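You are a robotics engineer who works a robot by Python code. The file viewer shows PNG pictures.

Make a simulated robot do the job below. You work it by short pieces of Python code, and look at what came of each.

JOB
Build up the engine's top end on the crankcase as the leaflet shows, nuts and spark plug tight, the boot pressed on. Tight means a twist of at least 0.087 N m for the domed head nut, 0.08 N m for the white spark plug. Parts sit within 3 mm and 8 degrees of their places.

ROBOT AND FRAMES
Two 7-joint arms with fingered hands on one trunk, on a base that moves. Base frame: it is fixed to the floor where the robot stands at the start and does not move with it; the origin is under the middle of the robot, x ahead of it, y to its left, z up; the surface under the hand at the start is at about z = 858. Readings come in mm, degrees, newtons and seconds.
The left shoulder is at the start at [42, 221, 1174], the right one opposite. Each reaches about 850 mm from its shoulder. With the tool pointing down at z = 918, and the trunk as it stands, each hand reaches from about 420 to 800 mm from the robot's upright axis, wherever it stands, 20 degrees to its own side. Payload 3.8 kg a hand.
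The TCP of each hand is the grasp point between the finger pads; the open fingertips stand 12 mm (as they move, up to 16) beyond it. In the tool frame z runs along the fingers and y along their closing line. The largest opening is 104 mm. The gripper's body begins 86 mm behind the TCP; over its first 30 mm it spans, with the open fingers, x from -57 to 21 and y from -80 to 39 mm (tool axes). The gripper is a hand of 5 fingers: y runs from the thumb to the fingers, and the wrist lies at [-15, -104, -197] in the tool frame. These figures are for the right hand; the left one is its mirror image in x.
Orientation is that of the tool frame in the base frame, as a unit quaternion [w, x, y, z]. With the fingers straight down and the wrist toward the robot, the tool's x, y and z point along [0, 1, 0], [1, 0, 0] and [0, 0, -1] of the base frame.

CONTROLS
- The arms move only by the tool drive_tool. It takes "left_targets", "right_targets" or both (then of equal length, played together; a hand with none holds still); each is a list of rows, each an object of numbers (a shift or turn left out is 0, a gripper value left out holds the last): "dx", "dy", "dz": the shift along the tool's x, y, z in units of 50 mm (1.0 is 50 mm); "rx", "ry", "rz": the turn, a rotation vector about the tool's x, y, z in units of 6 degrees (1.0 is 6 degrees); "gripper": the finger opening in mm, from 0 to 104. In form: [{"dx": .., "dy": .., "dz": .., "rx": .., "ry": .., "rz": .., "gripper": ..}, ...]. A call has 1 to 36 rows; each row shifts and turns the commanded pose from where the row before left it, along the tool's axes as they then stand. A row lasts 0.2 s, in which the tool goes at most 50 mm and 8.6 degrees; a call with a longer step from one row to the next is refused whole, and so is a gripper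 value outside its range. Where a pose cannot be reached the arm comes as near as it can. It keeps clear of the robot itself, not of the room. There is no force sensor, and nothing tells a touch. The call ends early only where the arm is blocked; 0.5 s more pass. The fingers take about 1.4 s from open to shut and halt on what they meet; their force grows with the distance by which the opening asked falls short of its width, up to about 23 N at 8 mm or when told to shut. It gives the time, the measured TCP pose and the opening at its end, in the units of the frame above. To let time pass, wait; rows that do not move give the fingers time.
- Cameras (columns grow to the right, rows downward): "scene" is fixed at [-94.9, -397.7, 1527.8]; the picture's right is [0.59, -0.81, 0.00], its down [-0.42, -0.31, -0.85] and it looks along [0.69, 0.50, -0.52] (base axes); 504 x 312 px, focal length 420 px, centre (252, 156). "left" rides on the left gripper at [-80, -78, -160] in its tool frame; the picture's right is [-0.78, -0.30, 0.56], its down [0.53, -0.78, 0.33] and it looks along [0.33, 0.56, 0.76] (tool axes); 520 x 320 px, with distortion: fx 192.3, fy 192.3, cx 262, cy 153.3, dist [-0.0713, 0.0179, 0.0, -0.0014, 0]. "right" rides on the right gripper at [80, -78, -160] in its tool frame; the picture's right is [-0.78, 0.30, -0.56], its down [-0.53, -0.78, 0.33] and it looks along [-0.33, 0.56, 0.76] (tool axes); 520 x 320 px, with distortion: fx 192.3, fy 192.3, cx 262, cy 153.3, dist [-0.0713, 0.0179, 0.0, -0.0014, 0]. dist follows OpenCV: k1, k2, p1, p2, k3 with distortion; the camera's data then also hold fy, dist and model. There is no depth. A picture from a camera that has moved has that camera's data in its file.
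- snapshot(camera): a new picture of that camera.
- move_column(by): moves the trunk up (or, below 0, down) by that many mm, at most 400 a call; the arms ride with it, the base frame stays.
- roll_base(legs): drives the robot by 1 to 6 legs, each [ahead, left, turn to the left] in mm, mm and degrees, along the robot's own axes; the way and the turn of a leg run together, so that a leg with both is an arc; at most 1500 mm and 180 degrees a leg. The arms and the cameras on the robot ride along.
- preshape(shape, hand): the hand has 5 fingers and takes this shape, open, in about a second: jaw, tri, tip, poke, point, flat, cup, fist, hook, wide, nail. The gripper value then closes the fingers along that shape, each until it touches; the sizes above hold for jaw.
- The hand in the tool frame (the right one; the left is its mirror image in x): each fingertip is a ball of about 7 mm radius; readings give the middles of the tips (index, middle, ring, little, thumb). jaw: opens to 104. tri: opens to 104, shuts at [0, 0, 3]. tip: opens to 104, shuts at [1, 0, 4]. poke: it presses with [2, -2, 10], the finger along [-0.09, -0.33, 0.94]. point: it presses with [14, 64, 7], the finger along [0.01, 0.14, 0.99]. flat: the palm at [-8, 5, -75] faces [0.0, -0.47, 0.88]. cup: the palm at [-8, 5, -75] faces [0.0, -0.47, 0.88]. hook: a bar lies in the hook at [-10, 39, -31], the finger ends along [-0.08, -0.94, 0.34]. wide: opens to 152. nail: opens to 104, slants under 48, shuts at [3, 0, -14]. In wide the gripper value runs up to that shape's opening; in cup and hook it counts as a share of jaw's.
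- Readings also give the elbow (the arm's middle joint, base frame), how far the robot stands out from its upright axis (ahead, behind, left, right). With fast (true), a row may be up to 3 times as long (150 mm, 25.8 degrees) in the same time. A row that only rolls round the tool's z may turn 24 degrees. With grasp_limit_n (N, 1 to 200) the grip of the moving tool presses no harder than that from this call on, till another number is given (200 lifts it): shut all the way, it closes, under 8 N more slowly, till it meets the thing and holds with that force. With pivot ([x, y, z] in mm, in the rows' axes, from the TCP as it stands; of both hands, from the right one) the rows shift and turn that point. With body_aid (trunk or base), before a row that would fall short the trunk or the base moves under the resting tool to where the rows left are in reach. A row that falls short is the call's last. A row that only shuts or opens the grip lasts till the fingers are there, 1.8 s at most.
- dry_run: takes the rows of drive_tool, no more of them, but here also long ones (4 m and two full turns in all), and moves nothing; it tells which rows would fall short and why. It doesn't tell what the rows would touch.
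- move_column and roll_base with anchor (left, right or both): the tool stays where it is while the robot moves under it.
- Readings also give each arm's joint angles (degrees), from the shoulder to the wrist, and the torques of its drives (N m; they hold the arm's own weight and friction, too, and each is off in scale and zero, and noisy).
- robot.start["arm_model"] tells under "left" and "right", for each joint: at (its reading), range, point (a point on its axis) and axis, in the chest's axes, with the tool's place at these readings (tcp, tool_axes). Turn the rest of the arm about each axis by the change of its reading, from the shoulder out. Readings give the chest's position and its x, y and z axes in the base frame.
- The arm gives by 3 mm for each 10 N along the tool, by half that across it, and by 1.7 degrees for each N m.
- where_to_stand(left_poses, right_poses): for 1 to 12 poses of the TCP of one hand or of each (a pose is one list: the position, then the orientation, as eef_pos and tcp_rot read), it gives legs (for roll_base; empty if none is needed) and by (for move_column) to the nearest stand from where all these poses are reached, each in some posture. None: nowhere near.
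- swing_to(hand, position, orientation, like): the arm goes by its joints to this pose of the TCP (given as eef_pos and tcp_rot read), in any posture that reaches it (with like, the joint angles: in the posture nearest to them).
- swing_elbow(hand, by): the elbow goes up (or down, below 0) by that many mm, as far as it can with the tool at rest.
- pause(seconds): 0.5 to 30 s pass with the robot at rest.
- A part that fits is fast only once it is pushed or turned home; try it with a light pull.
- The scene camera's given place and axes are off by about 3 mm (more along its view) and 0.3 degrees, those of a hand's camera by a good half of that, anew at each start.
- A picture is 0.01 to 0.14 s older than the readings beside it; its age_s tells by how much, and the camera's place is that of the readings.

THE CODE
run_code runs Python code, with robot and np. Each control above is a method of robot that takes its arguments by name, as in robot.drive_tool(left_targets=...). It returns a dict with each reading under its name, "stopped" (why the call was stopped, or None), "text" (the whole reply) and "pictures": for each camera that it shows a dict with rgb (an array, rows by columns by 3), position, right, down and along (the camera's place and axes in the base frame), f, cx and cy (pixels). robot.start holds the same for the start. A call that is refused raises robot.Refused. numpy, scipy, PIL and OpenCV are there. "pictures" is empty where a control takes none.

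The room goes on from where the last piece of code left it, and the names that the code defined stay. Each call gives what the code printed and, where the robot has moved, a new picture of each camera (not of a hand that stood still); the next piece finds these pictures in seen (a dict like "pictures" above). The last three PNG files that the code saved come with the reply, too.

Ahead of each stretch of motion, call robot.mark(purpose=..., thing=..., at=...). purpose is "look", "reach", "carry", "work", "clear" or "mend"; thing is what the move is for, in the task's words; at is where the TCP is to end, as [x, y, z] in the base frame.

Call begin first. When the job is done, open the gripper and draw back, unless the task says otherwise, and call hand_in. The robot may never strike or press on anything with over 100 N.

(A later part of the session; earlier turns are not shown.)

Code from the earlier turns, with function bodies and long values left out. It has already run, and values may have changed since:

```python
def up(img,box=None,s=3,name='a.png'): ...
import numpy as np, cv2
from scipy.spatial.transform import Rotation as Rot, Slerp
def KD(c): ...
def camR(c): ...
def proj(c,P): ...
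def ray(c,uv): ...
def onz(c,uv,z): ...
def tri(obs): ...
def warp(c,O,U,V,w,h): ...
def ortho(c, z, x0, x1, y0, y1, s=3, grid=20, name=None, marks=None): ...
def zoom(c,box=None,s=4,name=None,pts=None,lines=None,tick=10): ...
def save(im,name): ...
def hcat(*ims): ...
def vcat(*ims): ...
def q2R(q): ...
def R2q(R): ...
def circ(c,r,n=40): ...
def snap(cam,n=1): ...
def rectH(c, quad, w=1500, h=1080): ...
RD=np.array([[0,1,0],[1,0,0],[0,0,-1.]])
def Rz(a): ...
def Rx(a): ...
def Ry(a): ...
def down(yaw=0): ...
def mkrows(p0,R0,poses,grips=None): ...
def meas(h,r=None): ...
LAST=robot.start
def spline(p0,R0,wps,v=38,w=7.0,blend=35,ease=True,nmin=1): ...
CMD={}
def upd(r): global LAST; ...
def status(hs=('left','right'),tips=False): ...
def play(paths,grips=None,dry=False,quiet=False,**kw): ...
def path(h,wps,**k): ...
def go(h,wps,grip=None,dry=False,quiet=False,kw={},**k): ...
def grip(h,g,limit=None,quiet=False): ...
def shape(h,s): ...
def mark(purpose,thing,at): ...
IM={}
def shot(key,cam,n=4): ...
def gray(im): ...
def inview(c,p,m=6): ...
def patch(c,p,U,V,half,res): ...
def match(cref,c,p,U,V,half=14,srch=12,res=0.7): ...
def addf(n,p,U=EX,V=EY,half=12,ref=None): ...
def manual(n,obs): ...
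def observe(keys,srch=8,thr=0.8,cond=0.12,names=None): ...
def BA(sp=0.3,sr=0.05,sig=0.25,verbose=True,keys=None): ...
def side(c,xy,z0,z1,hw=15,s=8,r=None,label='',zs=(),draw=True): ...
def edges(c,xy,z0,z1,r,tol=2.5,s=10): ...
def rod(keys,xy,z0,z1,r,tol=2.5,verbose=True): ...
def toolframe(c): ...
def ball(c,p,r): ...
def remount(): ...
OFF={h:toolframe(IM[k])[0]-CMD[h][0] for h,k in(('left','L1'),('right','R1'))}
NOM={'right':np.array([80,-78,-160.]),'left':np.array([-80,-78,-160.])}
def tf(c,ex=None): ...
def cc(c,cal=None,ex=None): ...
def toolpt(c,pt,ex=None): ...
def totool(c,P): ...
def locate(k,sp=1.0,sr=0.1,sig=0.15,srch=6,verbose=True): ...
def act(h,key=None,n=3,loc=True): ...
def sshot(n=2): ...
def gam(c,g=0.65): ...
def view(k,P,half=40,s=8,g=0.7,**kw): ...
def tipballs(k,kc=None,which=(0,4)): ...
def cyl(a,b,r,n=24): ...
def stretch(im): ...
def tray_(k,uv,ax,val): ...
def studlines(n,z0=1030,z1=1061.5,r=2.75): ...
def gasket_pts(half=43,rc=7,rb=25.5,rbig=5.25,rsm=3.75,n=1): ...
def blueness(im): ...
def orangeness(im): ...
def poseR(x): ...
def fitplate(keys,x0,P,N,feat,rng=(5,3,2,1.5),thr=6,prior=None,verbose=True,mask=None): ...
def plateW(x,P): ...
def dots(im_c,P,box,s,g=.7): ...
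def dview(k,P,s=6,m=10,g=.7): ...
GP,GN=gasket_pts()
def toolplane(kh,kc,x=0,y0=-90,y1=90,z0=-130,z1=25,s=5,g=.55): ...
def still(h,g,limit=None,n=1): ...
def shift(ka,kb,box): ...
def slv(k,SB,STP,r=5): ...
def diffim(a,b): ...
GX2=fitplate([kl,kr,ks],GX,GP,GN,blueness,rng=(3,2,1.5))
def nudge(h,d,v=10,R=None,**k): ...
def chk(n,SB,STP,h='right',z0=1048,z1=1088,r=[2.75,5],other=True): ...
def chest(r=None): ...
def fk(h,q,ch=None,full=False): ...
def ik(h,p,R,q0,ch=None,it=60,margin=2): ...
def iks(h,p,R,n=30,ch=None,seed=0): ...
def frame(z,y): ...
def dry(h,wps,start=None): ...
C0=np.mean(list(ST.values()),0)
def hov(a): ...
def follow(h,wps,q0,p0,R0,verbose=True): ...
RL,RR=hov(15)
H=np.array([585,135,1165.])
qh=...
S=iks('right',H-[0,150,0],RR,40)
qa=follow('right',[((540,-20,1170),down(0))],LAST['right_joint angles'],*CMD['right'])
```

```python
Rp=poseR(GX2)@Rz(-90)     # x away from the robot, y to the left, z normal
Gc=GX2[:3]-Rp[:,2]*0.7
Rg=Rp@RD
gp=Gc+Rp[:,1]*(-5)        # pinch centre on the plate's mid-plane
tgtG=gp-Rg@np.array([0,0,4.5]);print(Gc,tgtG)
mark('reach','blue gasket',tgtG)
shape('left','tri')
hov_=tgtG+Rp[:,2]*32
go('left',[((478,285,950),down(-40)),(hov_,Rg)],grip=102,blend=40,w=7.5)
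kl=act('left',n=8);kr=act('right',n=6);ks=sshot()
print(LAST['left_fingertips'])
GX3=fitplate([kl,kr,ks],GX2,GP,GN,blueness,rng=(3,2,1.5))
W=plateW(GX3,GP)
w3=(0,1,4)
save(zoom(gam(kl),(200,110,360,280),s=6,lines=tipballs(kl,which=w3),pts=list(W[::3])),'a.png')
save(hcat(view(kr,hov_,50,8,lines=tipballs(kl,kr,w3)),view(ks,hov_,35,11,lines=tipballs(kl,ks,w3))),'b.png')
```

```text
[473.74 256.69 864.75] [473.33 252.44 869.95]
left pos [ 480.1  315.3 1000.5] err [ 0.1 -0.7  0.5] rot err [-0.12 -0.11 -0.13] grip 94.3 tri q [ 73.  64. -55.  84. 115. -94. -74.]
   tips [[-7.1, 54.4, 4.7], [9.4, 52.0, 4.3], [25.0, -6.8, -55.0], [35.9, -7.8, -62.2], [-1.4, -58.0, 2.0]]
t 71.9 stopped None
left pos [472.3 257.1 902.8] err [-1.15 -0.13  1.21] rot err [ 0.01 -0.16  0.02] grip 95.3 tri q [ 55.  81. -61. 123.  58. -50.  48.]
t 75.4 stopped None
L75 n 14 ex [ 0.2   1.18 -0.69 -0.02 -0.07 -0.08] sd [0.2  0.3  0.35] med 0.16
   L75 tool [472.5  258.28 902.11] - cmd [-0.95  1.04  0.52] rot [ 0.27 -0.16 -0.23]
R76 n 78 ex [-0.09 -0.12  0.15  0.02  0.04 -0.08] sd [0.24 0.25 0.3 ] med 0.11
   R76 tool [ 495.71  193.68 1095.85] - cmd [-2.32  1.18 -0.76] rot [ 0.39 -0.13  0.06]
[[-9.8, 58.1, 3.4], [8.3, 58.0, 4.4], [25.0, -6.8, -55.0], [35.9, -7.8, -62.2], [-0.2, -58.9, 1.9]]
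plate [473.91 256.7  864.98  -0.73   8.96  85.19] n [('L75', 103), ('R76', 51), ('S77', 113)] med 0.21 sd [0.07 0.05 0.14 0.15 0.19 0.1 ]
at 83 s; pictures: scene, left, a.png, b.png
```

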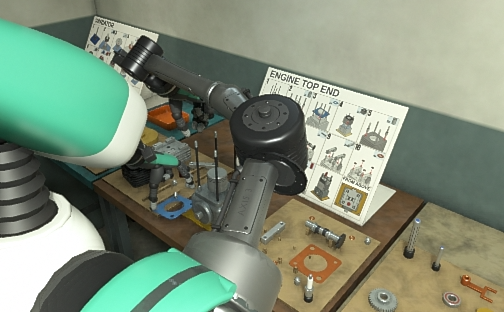

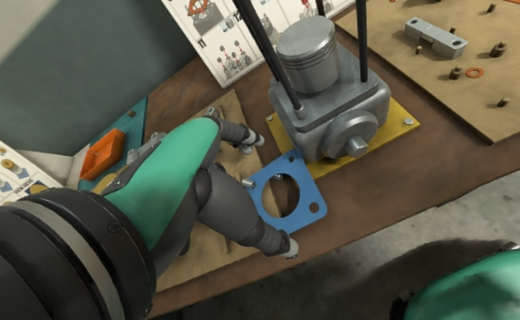

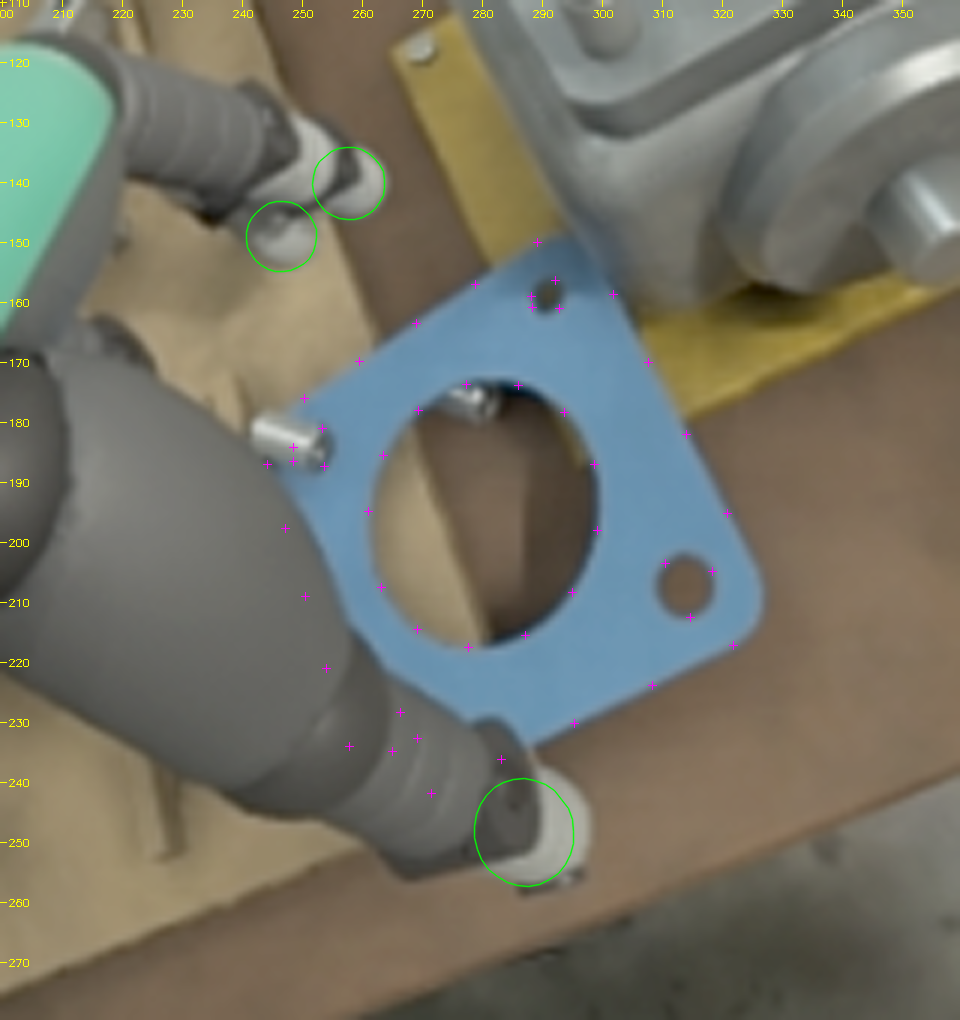

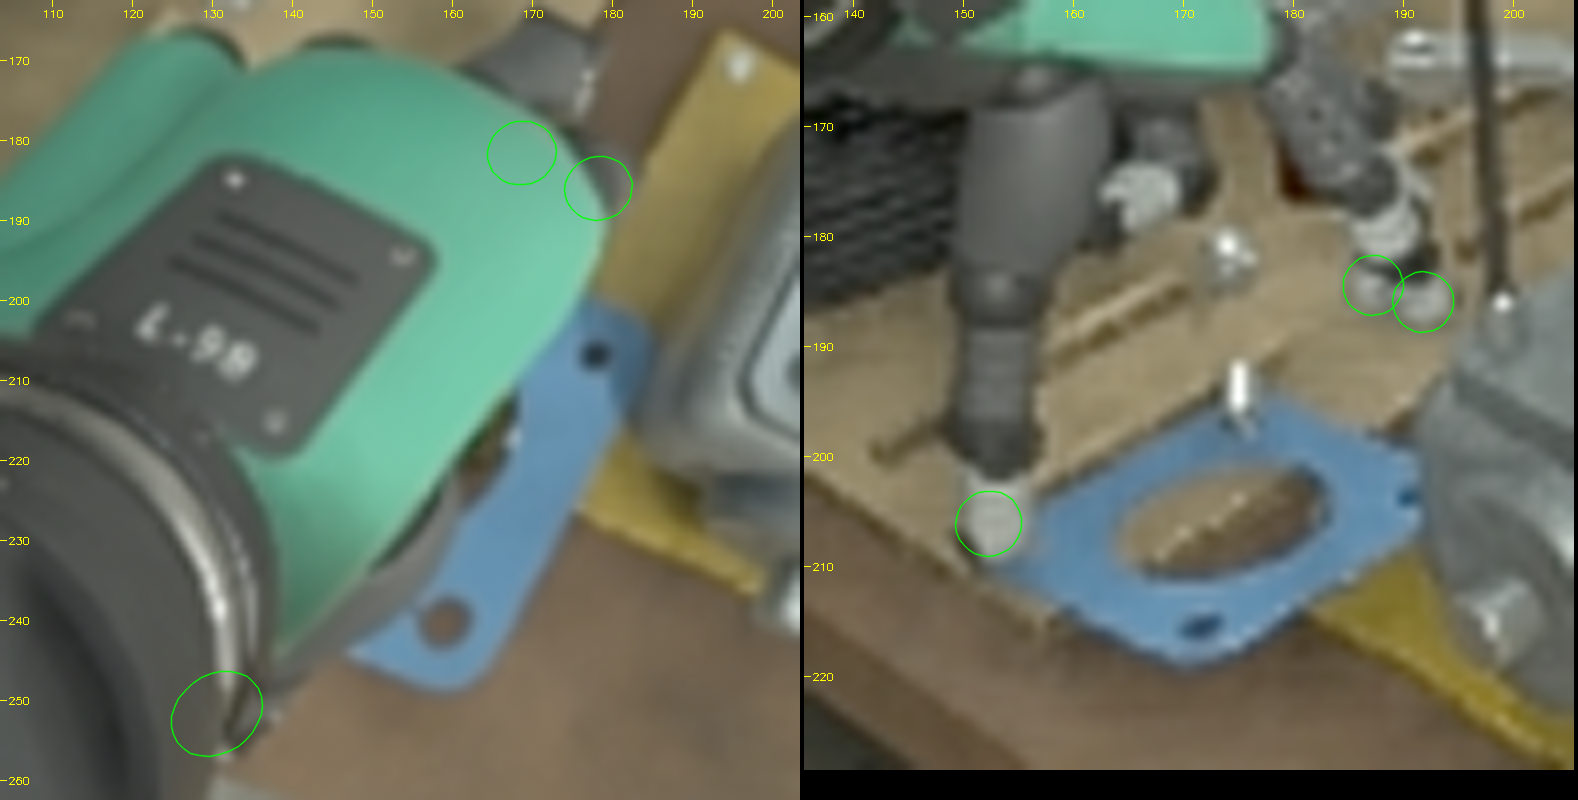

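```python
off=np.array([-1.0,0.8,0.5])
go('left',[(tgtG-off+Rp[:,2]*12,None),(tgtG-off,None)],v=10,blend=5,grip=96)
kl=act('left',n=8);ks=sshot()
T=np.array(LAST['left_fingertips'])
for i in(0,1,4): print(i,(toolpt(IM[kl],T[i])-Gc)@Rp)
save(hcat(zoom(gam(kl),(220,120,330,270),s=6,lines=tipballs(kl,which=w3),pts=list(W[::3])),view(ks,tgtG,35,11,lines=tipballs(kl,ks,w3))),'a.png')
```

```text
left pos [472.8 252.9 869. ] err [-1.53  1.26 -0.45] rot err [ 0.01 -0.17 -0.15] grip 94.3 tri q [ 52.  78. -63. 121.  52. -47.  50.]
t 86.5 stopped None
L78 n 9 ex [ 0.08  0.11 -0.05 -0.05 -0.12 -0.15] sd [0.18 0.3  0.34] med 0.21
   L78 tool [472.88 253.01 868.95] - cmd [-1.45  1.37 -0.5 ] rot [ 0.23 -0.11 -0.26]
0 [ 55.45 -14.07  -0.89]
1 [54.14  4.53 -0.51]
4 [-56.91  -3.85   0.55]
at 86 s; pictures: scene, left, a.png
```

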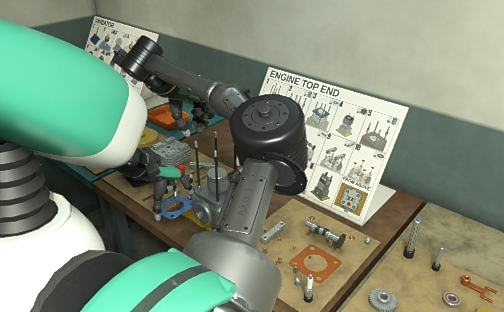

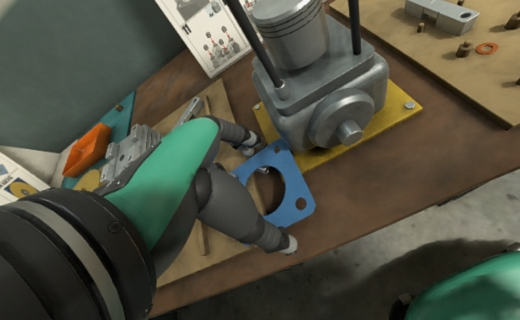

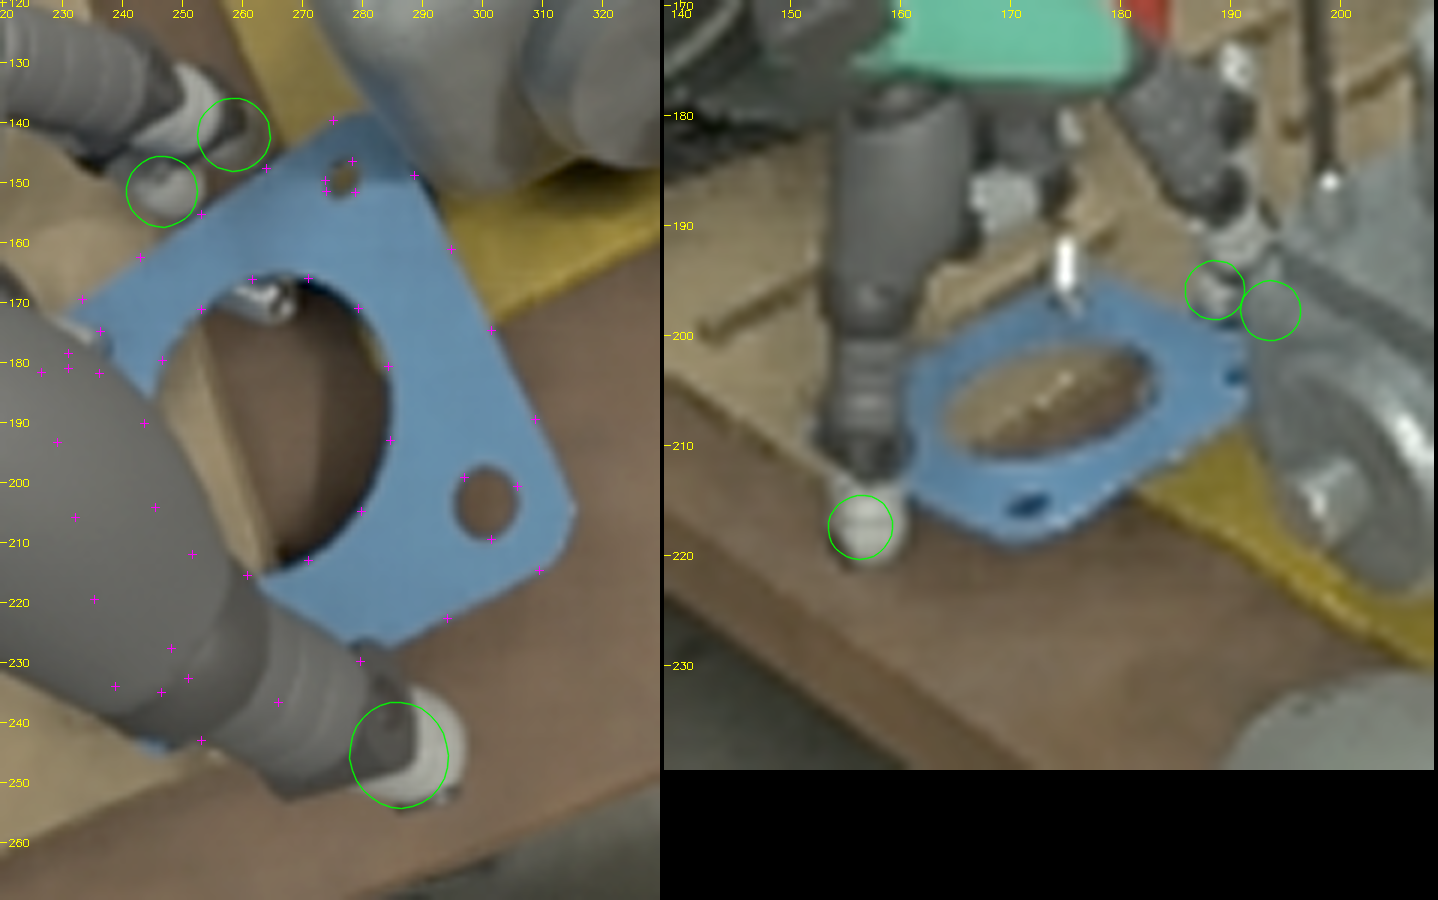

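```python
nudge('left',[0.9,-0.4,-1.3])
still('left',0,8)
kl=act('left',n=8);ks=sshot()
T=np.array(LAST['left_fingertips'])
GX4=fitplate([kl,ks],GX3,GP,GN,blueness,rng=(3,2,1.5));W=plateW(GX4,GP)
for i in(0,1,4): print(i,(toolpt(IM[kl],T[i])-GX4[:3])@(poseR(GX4)@Rz(-90))+[0,0,.7])
save(hcat(zoom(gam(kl),(220,120,330,270),s=6,lines=tipballs(kl,which=w3),pts=list(W[::3])),view(ks,tgtG,35,11,lines=tipballs(kl,ks,w3))),'a.png')
```

```text
left pos [472.7 252.  868.6] err [-2.53  0.76  0.45] rot err [ 0.01 -0.17 -0.15] grip 94.3 tri q [ 52.  78. -63. 121.  52. -47.  50.]
t 86.8 stopped None
left pos [472.9 251.7 868.5] err [-2.33  0.46  0.35] rot err [ 0.01 -0.17 -0.15] grip 78.6 tri q [ 52.  78. -63. 121.  52. -47.  51.]
t 88.3 stopped None
   tips [-9.1, 48.9, 4.6] [10.0, 47.4, 4.8] [-0.2, -47.6, 3.1]
L80 n 9 ex [ 0.76  0.64 -0.57 -0.04 -0.11 -0.1 ] sd [0.18 0.3  0.34] med 0.23
   L80 tool [473.66 252.34 867.93] - cmd [-1.57  1.1  -0.22] rot [ 0.28 -0.01 -0.28]
plate [475.49 256.82 867.66  -1.54   8.88  84.94] n [('L80', 85), ('S81', 102)] med 0.30 sd [0.11 0.08 0.2  0.18 0.2  0.11]
0 [ 47.38 -13.66  -5.28]
1 [45.88  5.44 -5.27]
4 [-49.07  -4.79  -1.95]
at 88 s; pictures: scene, left, a.png
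```

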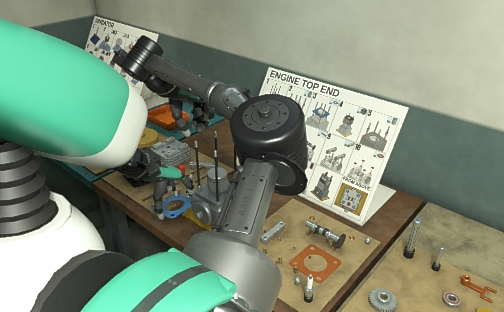

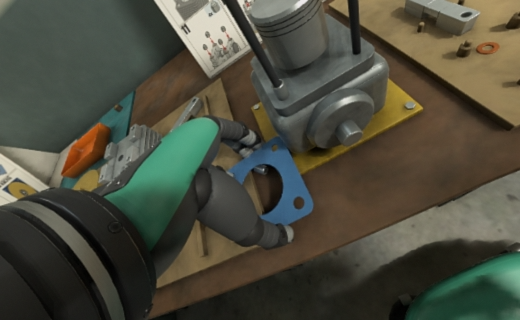

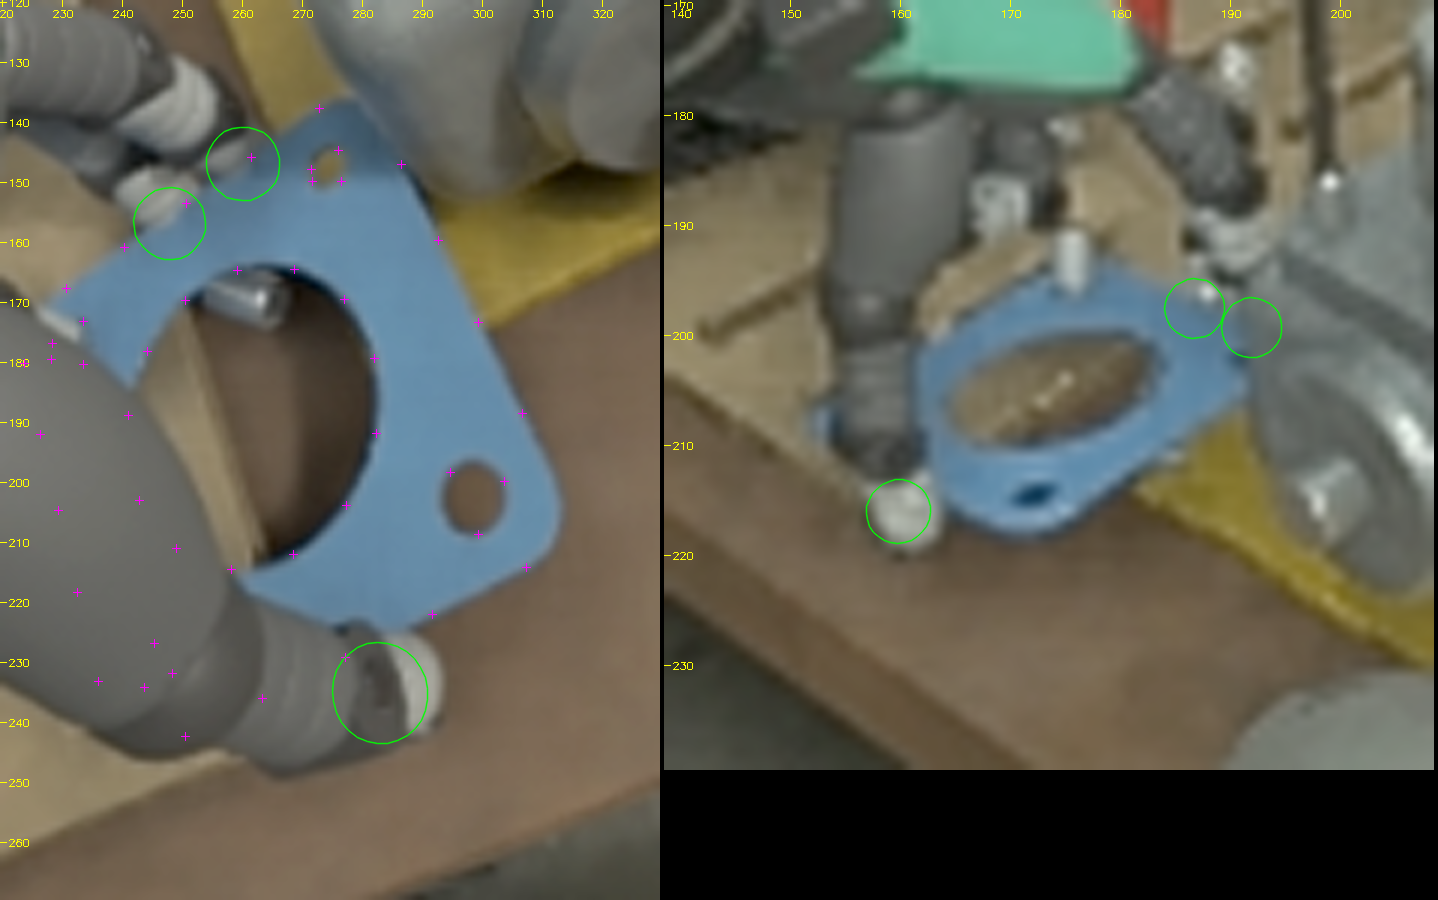

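```python
def inhand(k,x):
    p,R=tf(k);return R.T@(x[:3]-p),R.T@poseR(x)
def toX(p,R):
    e=Rot.from_matrix(R).as_euler('ZXY',degrees=True);return np.array([*p,e[1],e[2],e[0]])
GH=inhand(kl,GX4);print(GH)
def toolfor(GH,pos,Rw):
    R=Rw@GH[1].T;return np.array(pos)-R@GH[0],R
mark('mend','blue gasket',[474,256,890])
off=OFF['left'].copy();Rerr=tf(kl)[1]@CMD['left'][1].T
p1,R1_=toolfor(GH,GX4[:3]+[-1,0,6],poseR(np.r_[GX4[:3],-1,5,85]))
p2,R2_=toolfor(GH,GX4[:3]+[-2,2.5,14],poseR(np.r_[GX4[:3],0,0,85]))
p3=p2+[0,2,8]
go('left',[(p1-off,Rerr.T@R1_),(p2-off,Rerr.T@R2_),(p3-off,None)],v=5,w=2.5,blend=3)
kl=act('left',n=8);ks=sshot();kr=act('right',n=4)
p,R=tf(kl);GX5=fitplate([kl,ks],toX(p+R@GH[0],R@GH[1]),GP,GN,blueness,rng=(3,2,1.5));W=plateW(GX5,GP)
print(inhand(kl,GX5),LAST['left_fingertips'])
save(hcat(zoom(gam(kl),(210,120,330,270),s=6,pts=list(W[::3])),view(ks,tgtG,35,12)),'a.png')
```

```text
(array([ 4.62,  1.42, -0.39]), array([[ 1.  ,  0.  ,  0.01],
       [ 0.  , -1.  , -0.02],
       [ 0.01,  0.02, -1.  ]]))
left pos [471.4 255.7 888.9] err [-1.84 -0.05 -0.57] rot err [-0.16 -0.03  0.1 ] grip 76.4 tri q [ 59.  76. -65. 124.  49. -60.  51.]
t 90.1 stopped None
L82 n 7 ex [ 1.65  1.26 -0.39  0.08 -0.24 -0.14] sd [0.16 0.25 0.41] med 0.18
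   L82 tool [473.05 256.96 888.51] - cmd [-0.19  1.21 -0.96] rot [ 0.1  -0.16  0.03]
R84 n 78 ex [-0.16 -0.27  0.22 -0.09  0.07 -0.05] sd [0.24 0.25 0.28] med 0.12
   R84 tool [ 495.84  193.63 1095.42] - cmd [-2.2   1.12 -1.19] rot [ 0.4  -0.13  0.09]
plate [475.76 261.53 893.09  -4.86   1.79  84.33] n [('L82', 85), ('S83', 112)] med 0.20 sd [0.11 0.09 0.19 0.18 0.19 0.1 ]
(array([ 4.81,  2.26, -4.59]), array([[ 1.  ,  0.02,  0.04],
       [ 0.02, -0.99, -0.1 ],
       [ 0.04,  0.1 , -0.99]])) [[-8.3, 48.6, 4.3], [9.0, 43.7, 4.1], [25.0, -4.8, -65.2], [37.1, -4.8, -71.2], [0.7, -45.7, 2.6]]
at 90 s; pictures: scene, left, a.png
```

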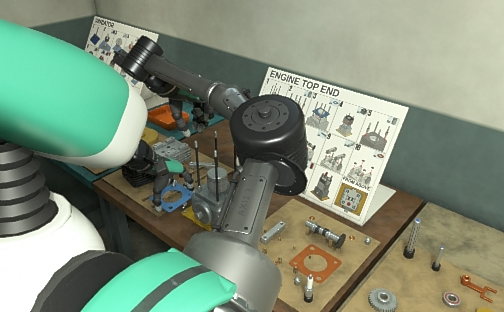

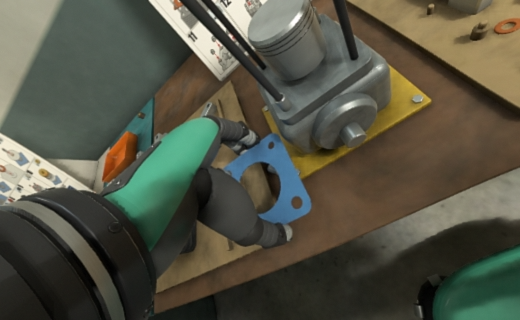

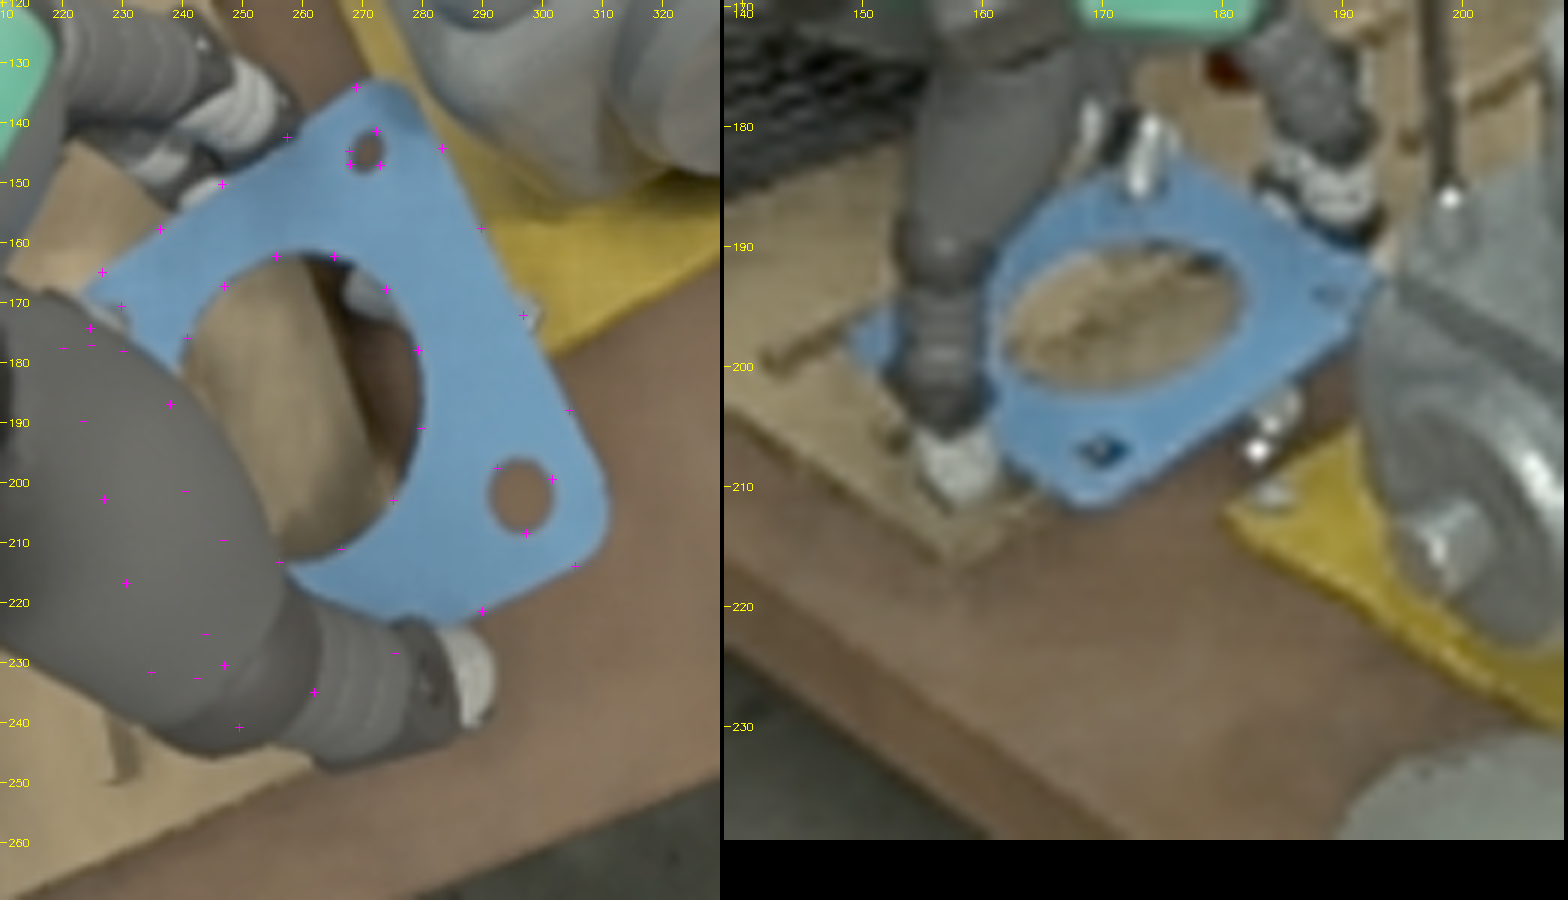

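```python
GH=inhand(kl,GX5);off=OFF['left'].copy()
p1,R1_=toolfor(GH,[478,279,891],poseR(np.r_[0,0,0,-2,8,85]))
p2,R2_=toolfor(GH,[478,281,888.5],poseR(np.r_[0,0,0,0,27,85]))
print(p1,p2,[ (p2+R2_@np.array(t)).round() for t in LAST['left_fingertips']])
mark('mend','fallen dowel sleeve',p2)
go('left',[(p1-off,R1_),(p2-off,R2_)],v=8,w=3,blend=3,kw=dict(grasp_limit_n=4))
kl=act('left',n=8);ks=sshot();kr=act('right',n=4)
p,R=tf(kl);GX5=fitplate([kl,ks],toX(p+R@GH[0],R@GH[1]),GP,GN,blueness,rng=(3,2,1.5));W=plateW(GX5,GP)
print(inhand(kl,GX5),LAST['left_fingertips'])
save(hcat(zoom(gam(kl),(210,120,330,270),s=6,pts=list(W[::3])),view(ks,[490,300,870],35,12)),'a.png')
```

```text
[475.06 273.98 887.08] [474.84 275.03 886.59] [array([522., 260., 881.]), array([518., 277., 875.]), array([481., 325., 935.]), array([482., 338., 936.]), array([429., 280., 888.])]
left pos [473.7 274.3 887.5] err [-1.33  0.48 -0.05] rot err [ 0.39 -0.02 -0.1 ] grip 76.6 tri q [ 55.  82. -63. 110.  90. -41.  26.]
t 92.7 stopped None
L85 n 13 ex [ 0.04  1.09 -0.02 -0.03 -0.02 -0.05] sd [0.23 0.24 0.29] med 0.19
   L85 tool [473.74 275.39 887.48] - cmd [-1.3   1.57 -0.07] rot [ 0.42  0.21 -0.15]
R87 n 79 ex [-0.22 -0.38  0.21 -0.08  0.07 -0.04] sd [0.22 0.22 0.27] med 0.12
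   R87 tool [ 495.78  193.52 1095.51] - cmd [-2.26  1.02 -1.09] rot [ 0.42 -0.14  0.09]
plate [477.17 280.43 888.33   0.1   26.22  85.03] n [('L85', 87), ('S86', 94)] med 0.26 sd [0.07 0.06 0.14 0.16 0.21 0.11]
(array([ 4.45,  2.73, -3.27]), array([[ 1.  ,  0.01,  0.03],
       [ 0.02, -0.99, -0.1 ],
       [ 0.03,  0.1 , -0.99]])) [[-9.3, 49.8, 4.2], [7.9, 44.6, 3.8], [25.7, -5.9, -62.9], [37.4, -5.8, -68.3], [-1.4, -45.8, 3.4]]
at 93 s; pictures: scene, left, a.png
```

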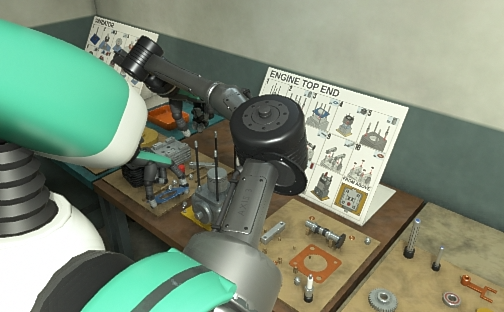

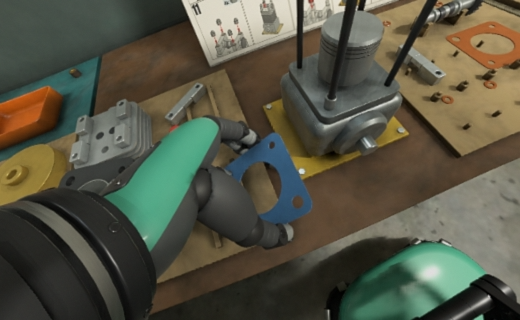

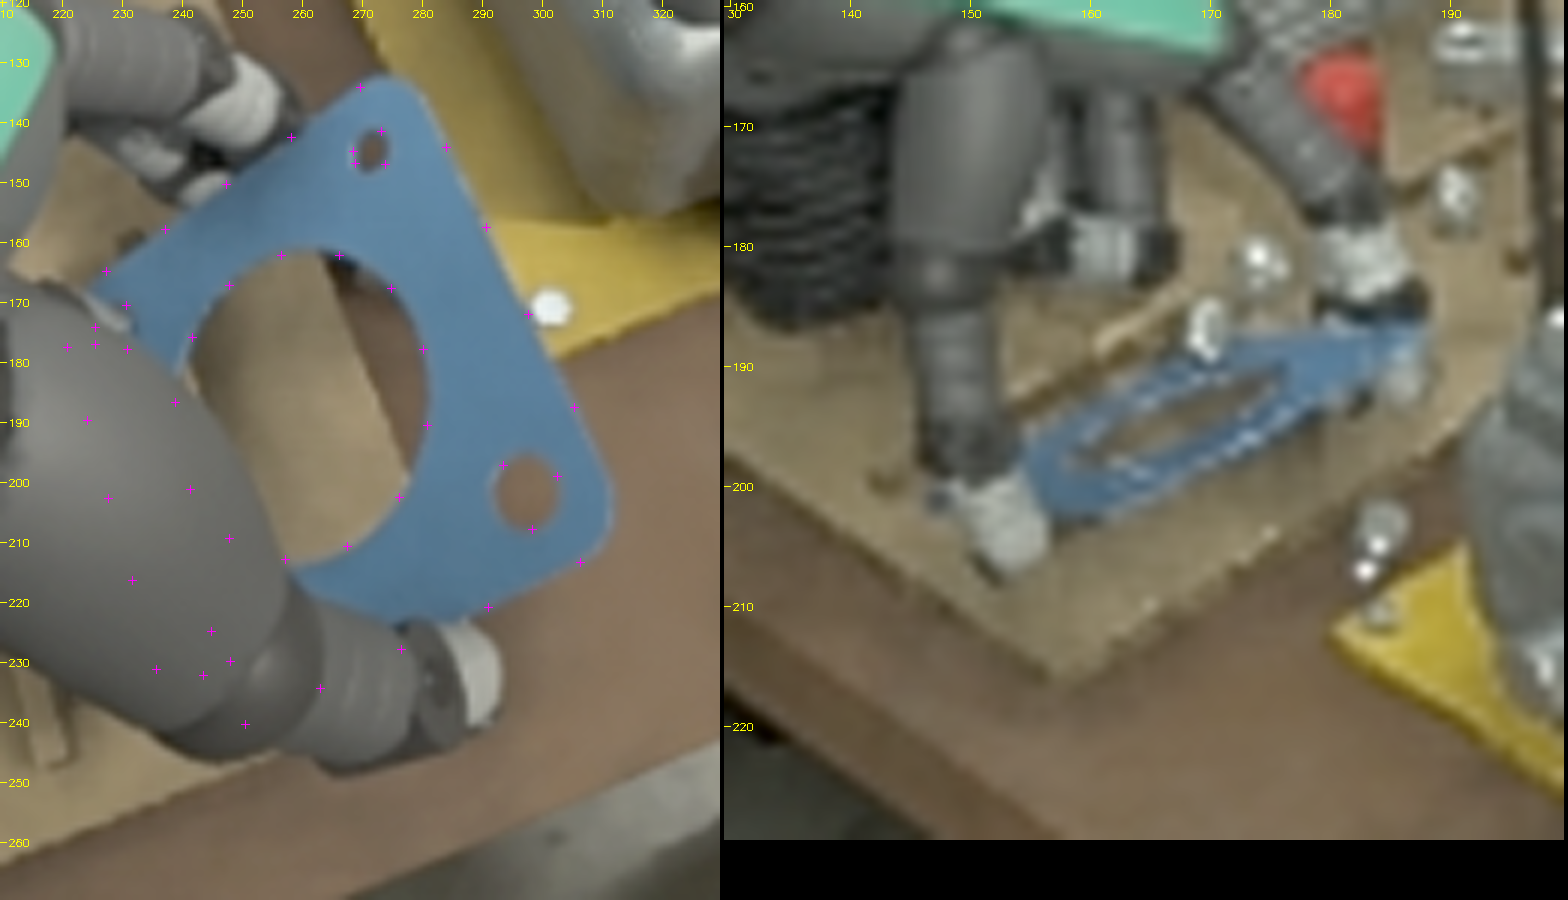

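```python
GH=inhand(kl,GX5);off=OFF['left'].copy()
p1,R1_=toolfor(GH,[478,283,895],poseR(np.r_[0,0,0,0,42,85]))
p2,R2_=toolfor(GH,[478,286,901],poseR(np.r_[0,0,0,0,56,85]))
for pt in([50,25,-25],[58,35,-70],[58,-20,-129]): print(p2+R2_@pt)
mark('mend','fallen dowel sleeve',p2)
go('left',[(p1-off,R1_),(p2-off,R2_)],v=8,w=3.5,blend=3)
kl=act('left',n=8);ks=sshot();kr=act('right',n=4)
p,R=tf(kl);GX5=fitplate([kl],toX(p+R@GH[0],R@GH[1]),GP,GN,blueness,rng=(3,2,1.5));W=plateW(GX5,GP)
print(inhand(kl,GX5),LAST['left_fingertips'])
save(hcat(zoom(gam(kl),(190,120,330,270),s=6,pts=list(W[::3])),view(ks,[490,300,870],35,12)),'a.png')
```

```text
[505.35 326.32 875.12]
[523.29 365.14 894.09]
[479.39 420.93 932.39]
left pos [475.  278.3 904.2] err [-0.88 -1.37  1.23] rot err [-0.14 -0.13 -0.1 ] grip 76.6 tri q [ 43.  80. -57.  95. 146. -42. -15.]
t 95.0 stopped None
L88 n 43 ex [-0.41  2.42 -1.02  0.19  0.04 -0.02] sd [0.29 0.2  0.24] med 0.12
   L88 tool [474.59 280.72 903.18] - cmd [-1.29  1.04  0.2 ] rot [ 0.21  0.   -0.3 ]
R90 n 79 ex [-0.25 -0.37  0.28 -0.08  0.08 -0.04] sd [0.22 0.22 0.27] med 0.12
   R90 tool [ 495.75  193.53 1095.58] - cmd [-2.29  1.02 -1.03] rot [ 0.42 -0.13  0.1 ]
plate [477.45 286.16 902.69   0.86  55.91  83.91] n [('L88', 88)] med 0.19 sd [0.14 0.28 0.38 0.24 0.31 0.24]
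(array([ 3.71,  1.95, -4.53]), array([[ 1.  ,  0.01,  0.03],
       [ 0.01, -1.  , -0.08],
       [ 0.03,  0.08, -1.  ]])) [[-9.3, 49.8, 4.2], [7.9, 44.6, 3.8], [25.7, -5.9, -62.9], [37.4, -5.8, -68.3], [-1.4, -45.8, 3.4]]
at 95 s; pictures: scene, left, a.png
```

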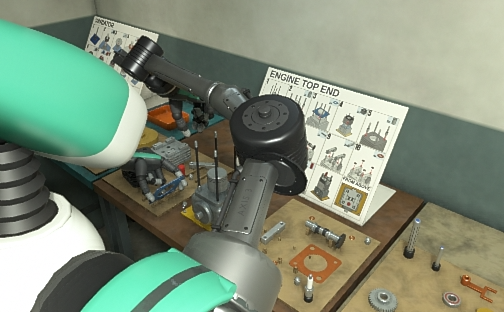

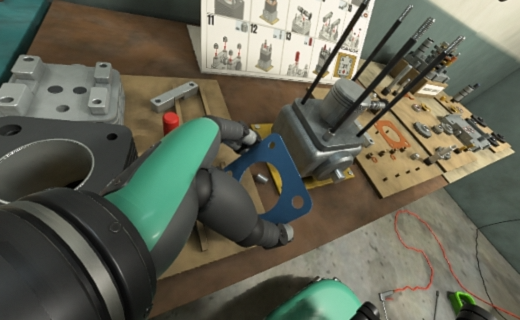

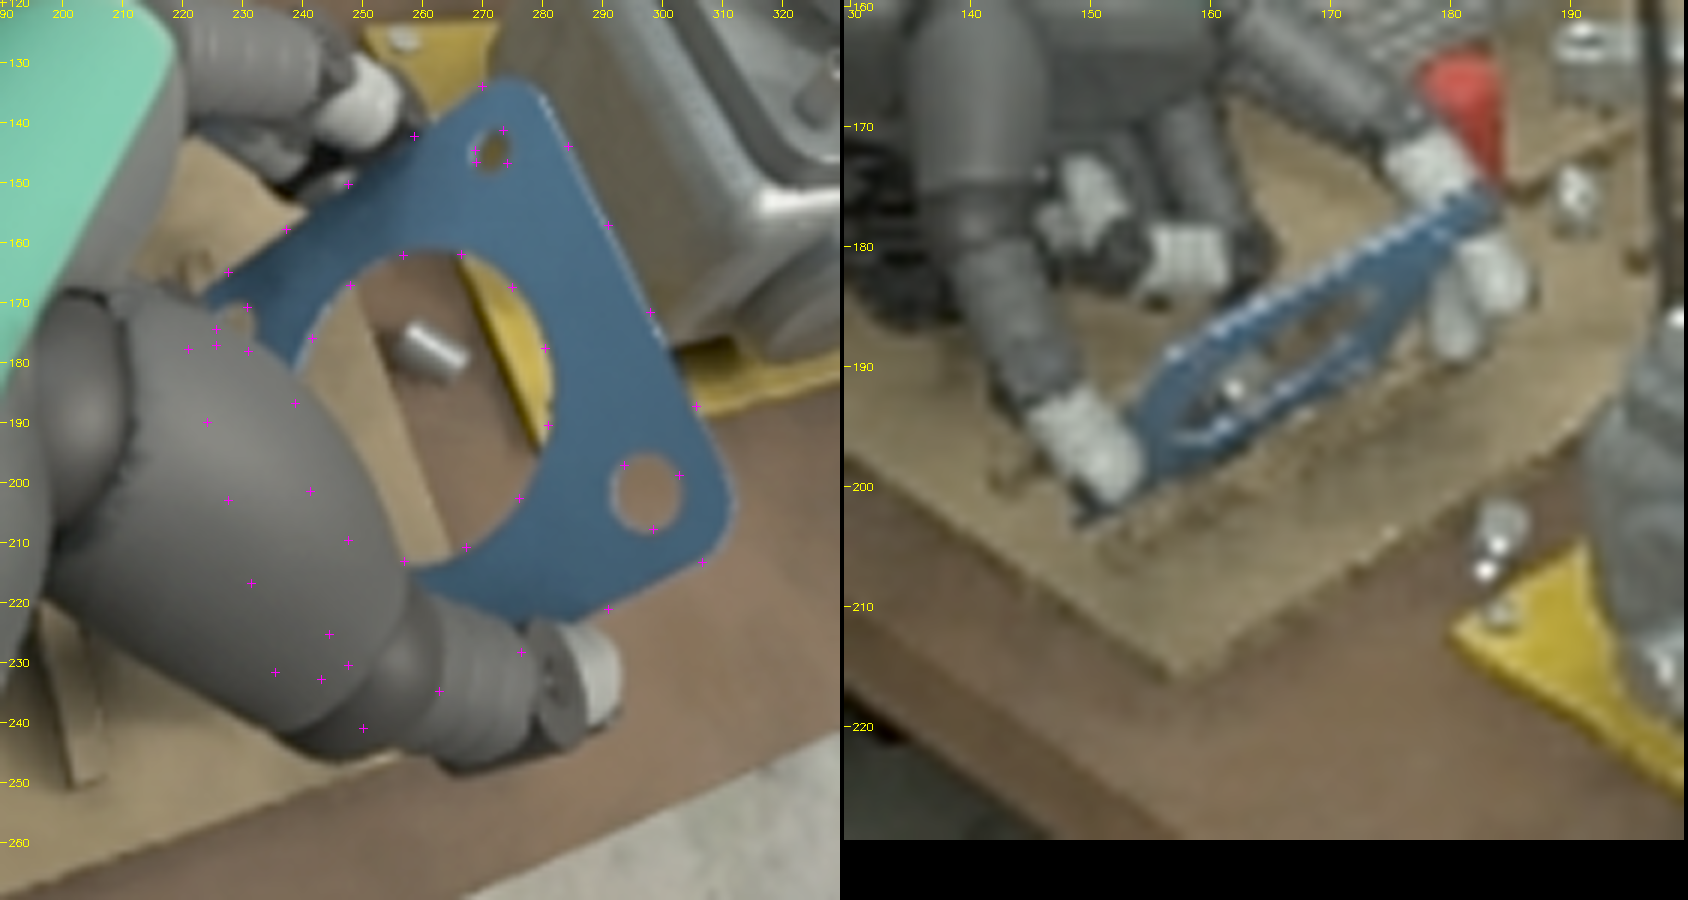

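```python
Hw=H-[0,150,0]
mark('mend','blue gasket',Hw)
go('right',[((505,150,1130),None),((540,-20,1190),down(0))],grip=104,blend=50,v=42)
try:
    r=upd(robot.swing_to(hand='right',position=[float(a) for a in Hw],orientation=R2q(RR),like=[float(a) for a in qh]))
    CMD['right']=(Hw.copy(),RR);status(('right',));print(r['text'])
except robot.Refused as e: print('refused',e)
```

```text
right pos [ 539.2  -21.7 1187.6] err [-0.8 -1.7 -2.4] rot err [-0.08 -0.24  0.16] grip 96.1 tri q [ 121.   25.  -84.   90. -102.   90. -116.]
t 96.9 stopped None
refused it found no way there; nothing moved
at 97 s; pictures: scene, right
```

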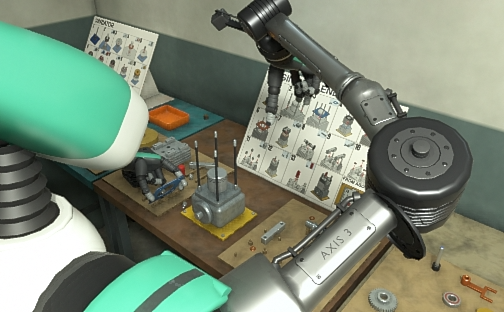

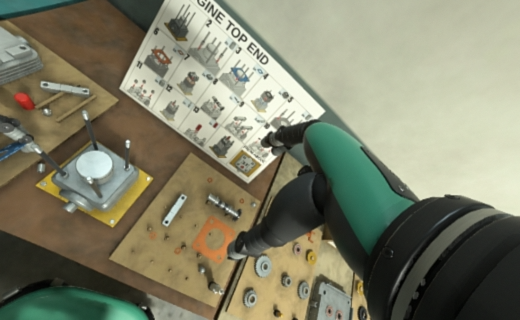

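```python
def hov(a):
    RL=frame([0,-1,0],[np.cos(np.radians(a)),0,np.sin(np.radians(a))]);RR=frame([0,1,0],[np.sin(np.radians(a)),0,-np.cos(np.radians(a))]);return RL,RR
def follow(h,wps,q0,p0,R0,verbose=True,ch=None):
    q=np.array(q0,float);worst=0
    for p,R in wps:
        for pp,RR in spline(p0,R0,[(p,R)],v=20,w=4,ease=False):
            q,e=ik(h,pp,RR,q,ch);worst=max(worst,e)
        p0,R0=np.array(p,float),R
        if verbose: print('   ',np.round(p0),np.round(q),'worst %.3f'%worst,'elbow',np.round(fk(h,q,ch,full=True)[2][3]))
    return q
c,C=chest();D=np.array([45,165,0.]);ch2=(c+D,C)
H=np.array([605,150,1160.])
for a in(0,-20):
    RL,RR=hov(a);print('roll',a)
    follow('right',[(H-[0,150,0],RR),(H,RR),((530,157,1110),down(-95)),((530,157,1010),down(-95)),((530,157,1110),down(-95)),((520,-120,900),down(-5))],LAST['right_joint angles'],CMD['right'][0]+D,CMD['right'][1],ch=ch2)
    q=follow('left',[((500,290,1150),RL)],LAST['left_joint angles'],*CMD['left'])
    q,e=ik('left',np.array([500,290,1150.]),RL,q,ch2)
    follow('left',[(H,RL),((560,350,1120),down(-5)@Ry(-45)),((525,440,920),down(-5))],q,np.array([500,290,1150.]),RL,ch=ch2)
print(LAST['stands out'])
save(zoom(gam(kl,.7),(260,150,520,320),s=5,tick=20),'a.png')
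save(ortho(gam('L37'),0,-400,900,-700,900,s=.7,grid=100),'b.png')
```

```text
roll 0
    [ 605.    0. 1160.] [ 93.  53. -68.  74. -48.  86. -64.] worst 0.001 elbow [ 284. -274. 1169.]
    [ 605.  150. 1160.] [ 95.  41. -71.  81. -54.  72. -51.] worst 0.001 elbow [ 328. -224. 1172.]
    [ 530.  157. 1110.] [ 137.   -8. -125.   64.  -55.  111.  -33.] worst 0.001 elbow [ 317.    9. 1342.]
    [ 530.  157. 1010.] [ 129.   -9. -129.   70.  -58.  101.  -26.] worst 0.001 elbow [ 338.   11. 1309.]
    [ 530.  157. 1110.] [ 137.   -8. -125.   64.  -55.  111.  -33.] worst 0.001 elbow [ 317.    9. 1342.]
    [ 520. -120.  900.] [ 135.   73. -145.  125. -129.   51. -108.] worst 0.001 elbow [ 184. -330. 1215.]
    [ 500.  290. 1150.] [  3.  77.   8. 101. 162. -45.   9.] worst 0.000 elbow [  68.  507. 1106.]
    [ 605.  150. 1160.] [ 95.  52. -92. 108. 125.   4.  53.] worst 0.000 elbow [ 290.  600. 1164.]
    [ 560.  350. 1120.] [112.  76. -94. 109. 114. -45.  39.] worst 0.000 elbow [ 183.  663. 1194.]
    [525. 440. 920.] [ 105.   79. -109.  123.   58.  -54.   51.] worst 0.000 elbow [ 170.  668. 1173.]
roll -20
    [ 605.    0. 1160.] [ 95.  45. -69.  61. -44. 100. -52.] worst 0.001 elbow [ 313. -244. 1175.]
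    [ 605.  150. 1160.] [ 95.  34. -71.  68. -46.  85. -41.] worst 0.001 elbow [ 346. -195. 1174.]
    [ 530.  157. 1110.] [ 135.   -7. -122.   64.  -58.  113.  -32.] worst 0.001 elbow [ 323.    4. 1336.]
    [ 530.  157. 1010.] [ 127.   -7. -126.   70.  -61.  103.  -25.] worst 0.001 elbow [ 343.    4. 1302.]
    [ 530.  157. 1110.] [ 135.   -7. -122.   64.  -58.  113.  -32.] worst 0.001 elbow [ 322.    4. 1336.]
    [ 520. -120.  900.] [ 134.   73. -145.  125. -129.   51. -109.] worst 0.001 elbow [ 184. -330. 1214.]
    [ 500.  290. 1150.] [ -2.  85.  12. 101. 156. -48.  34.] worst 0.001 elbow [  69.  513. 1148.]
    [ 605.  150. 1160.] [-61. 131.  65. 107. 162.  -1.  46.] worst 0.000 elbow [ 287.  590. 1240.]
    [ 560.  350. 1120.] [-28. 110.  40. 109. 131. -36.  29.] worst 0.000 elbow [ 174.  654. 1254.]
    [525. 440. 920.] [-27. 119.  15. 124.  61. -36.  66.] worst 0.000 elbow [ 194.  638. 1279.]
[614.0, 317.0, 566.0, 386.0]
at 97 s; pictures: a.png, b.png
```

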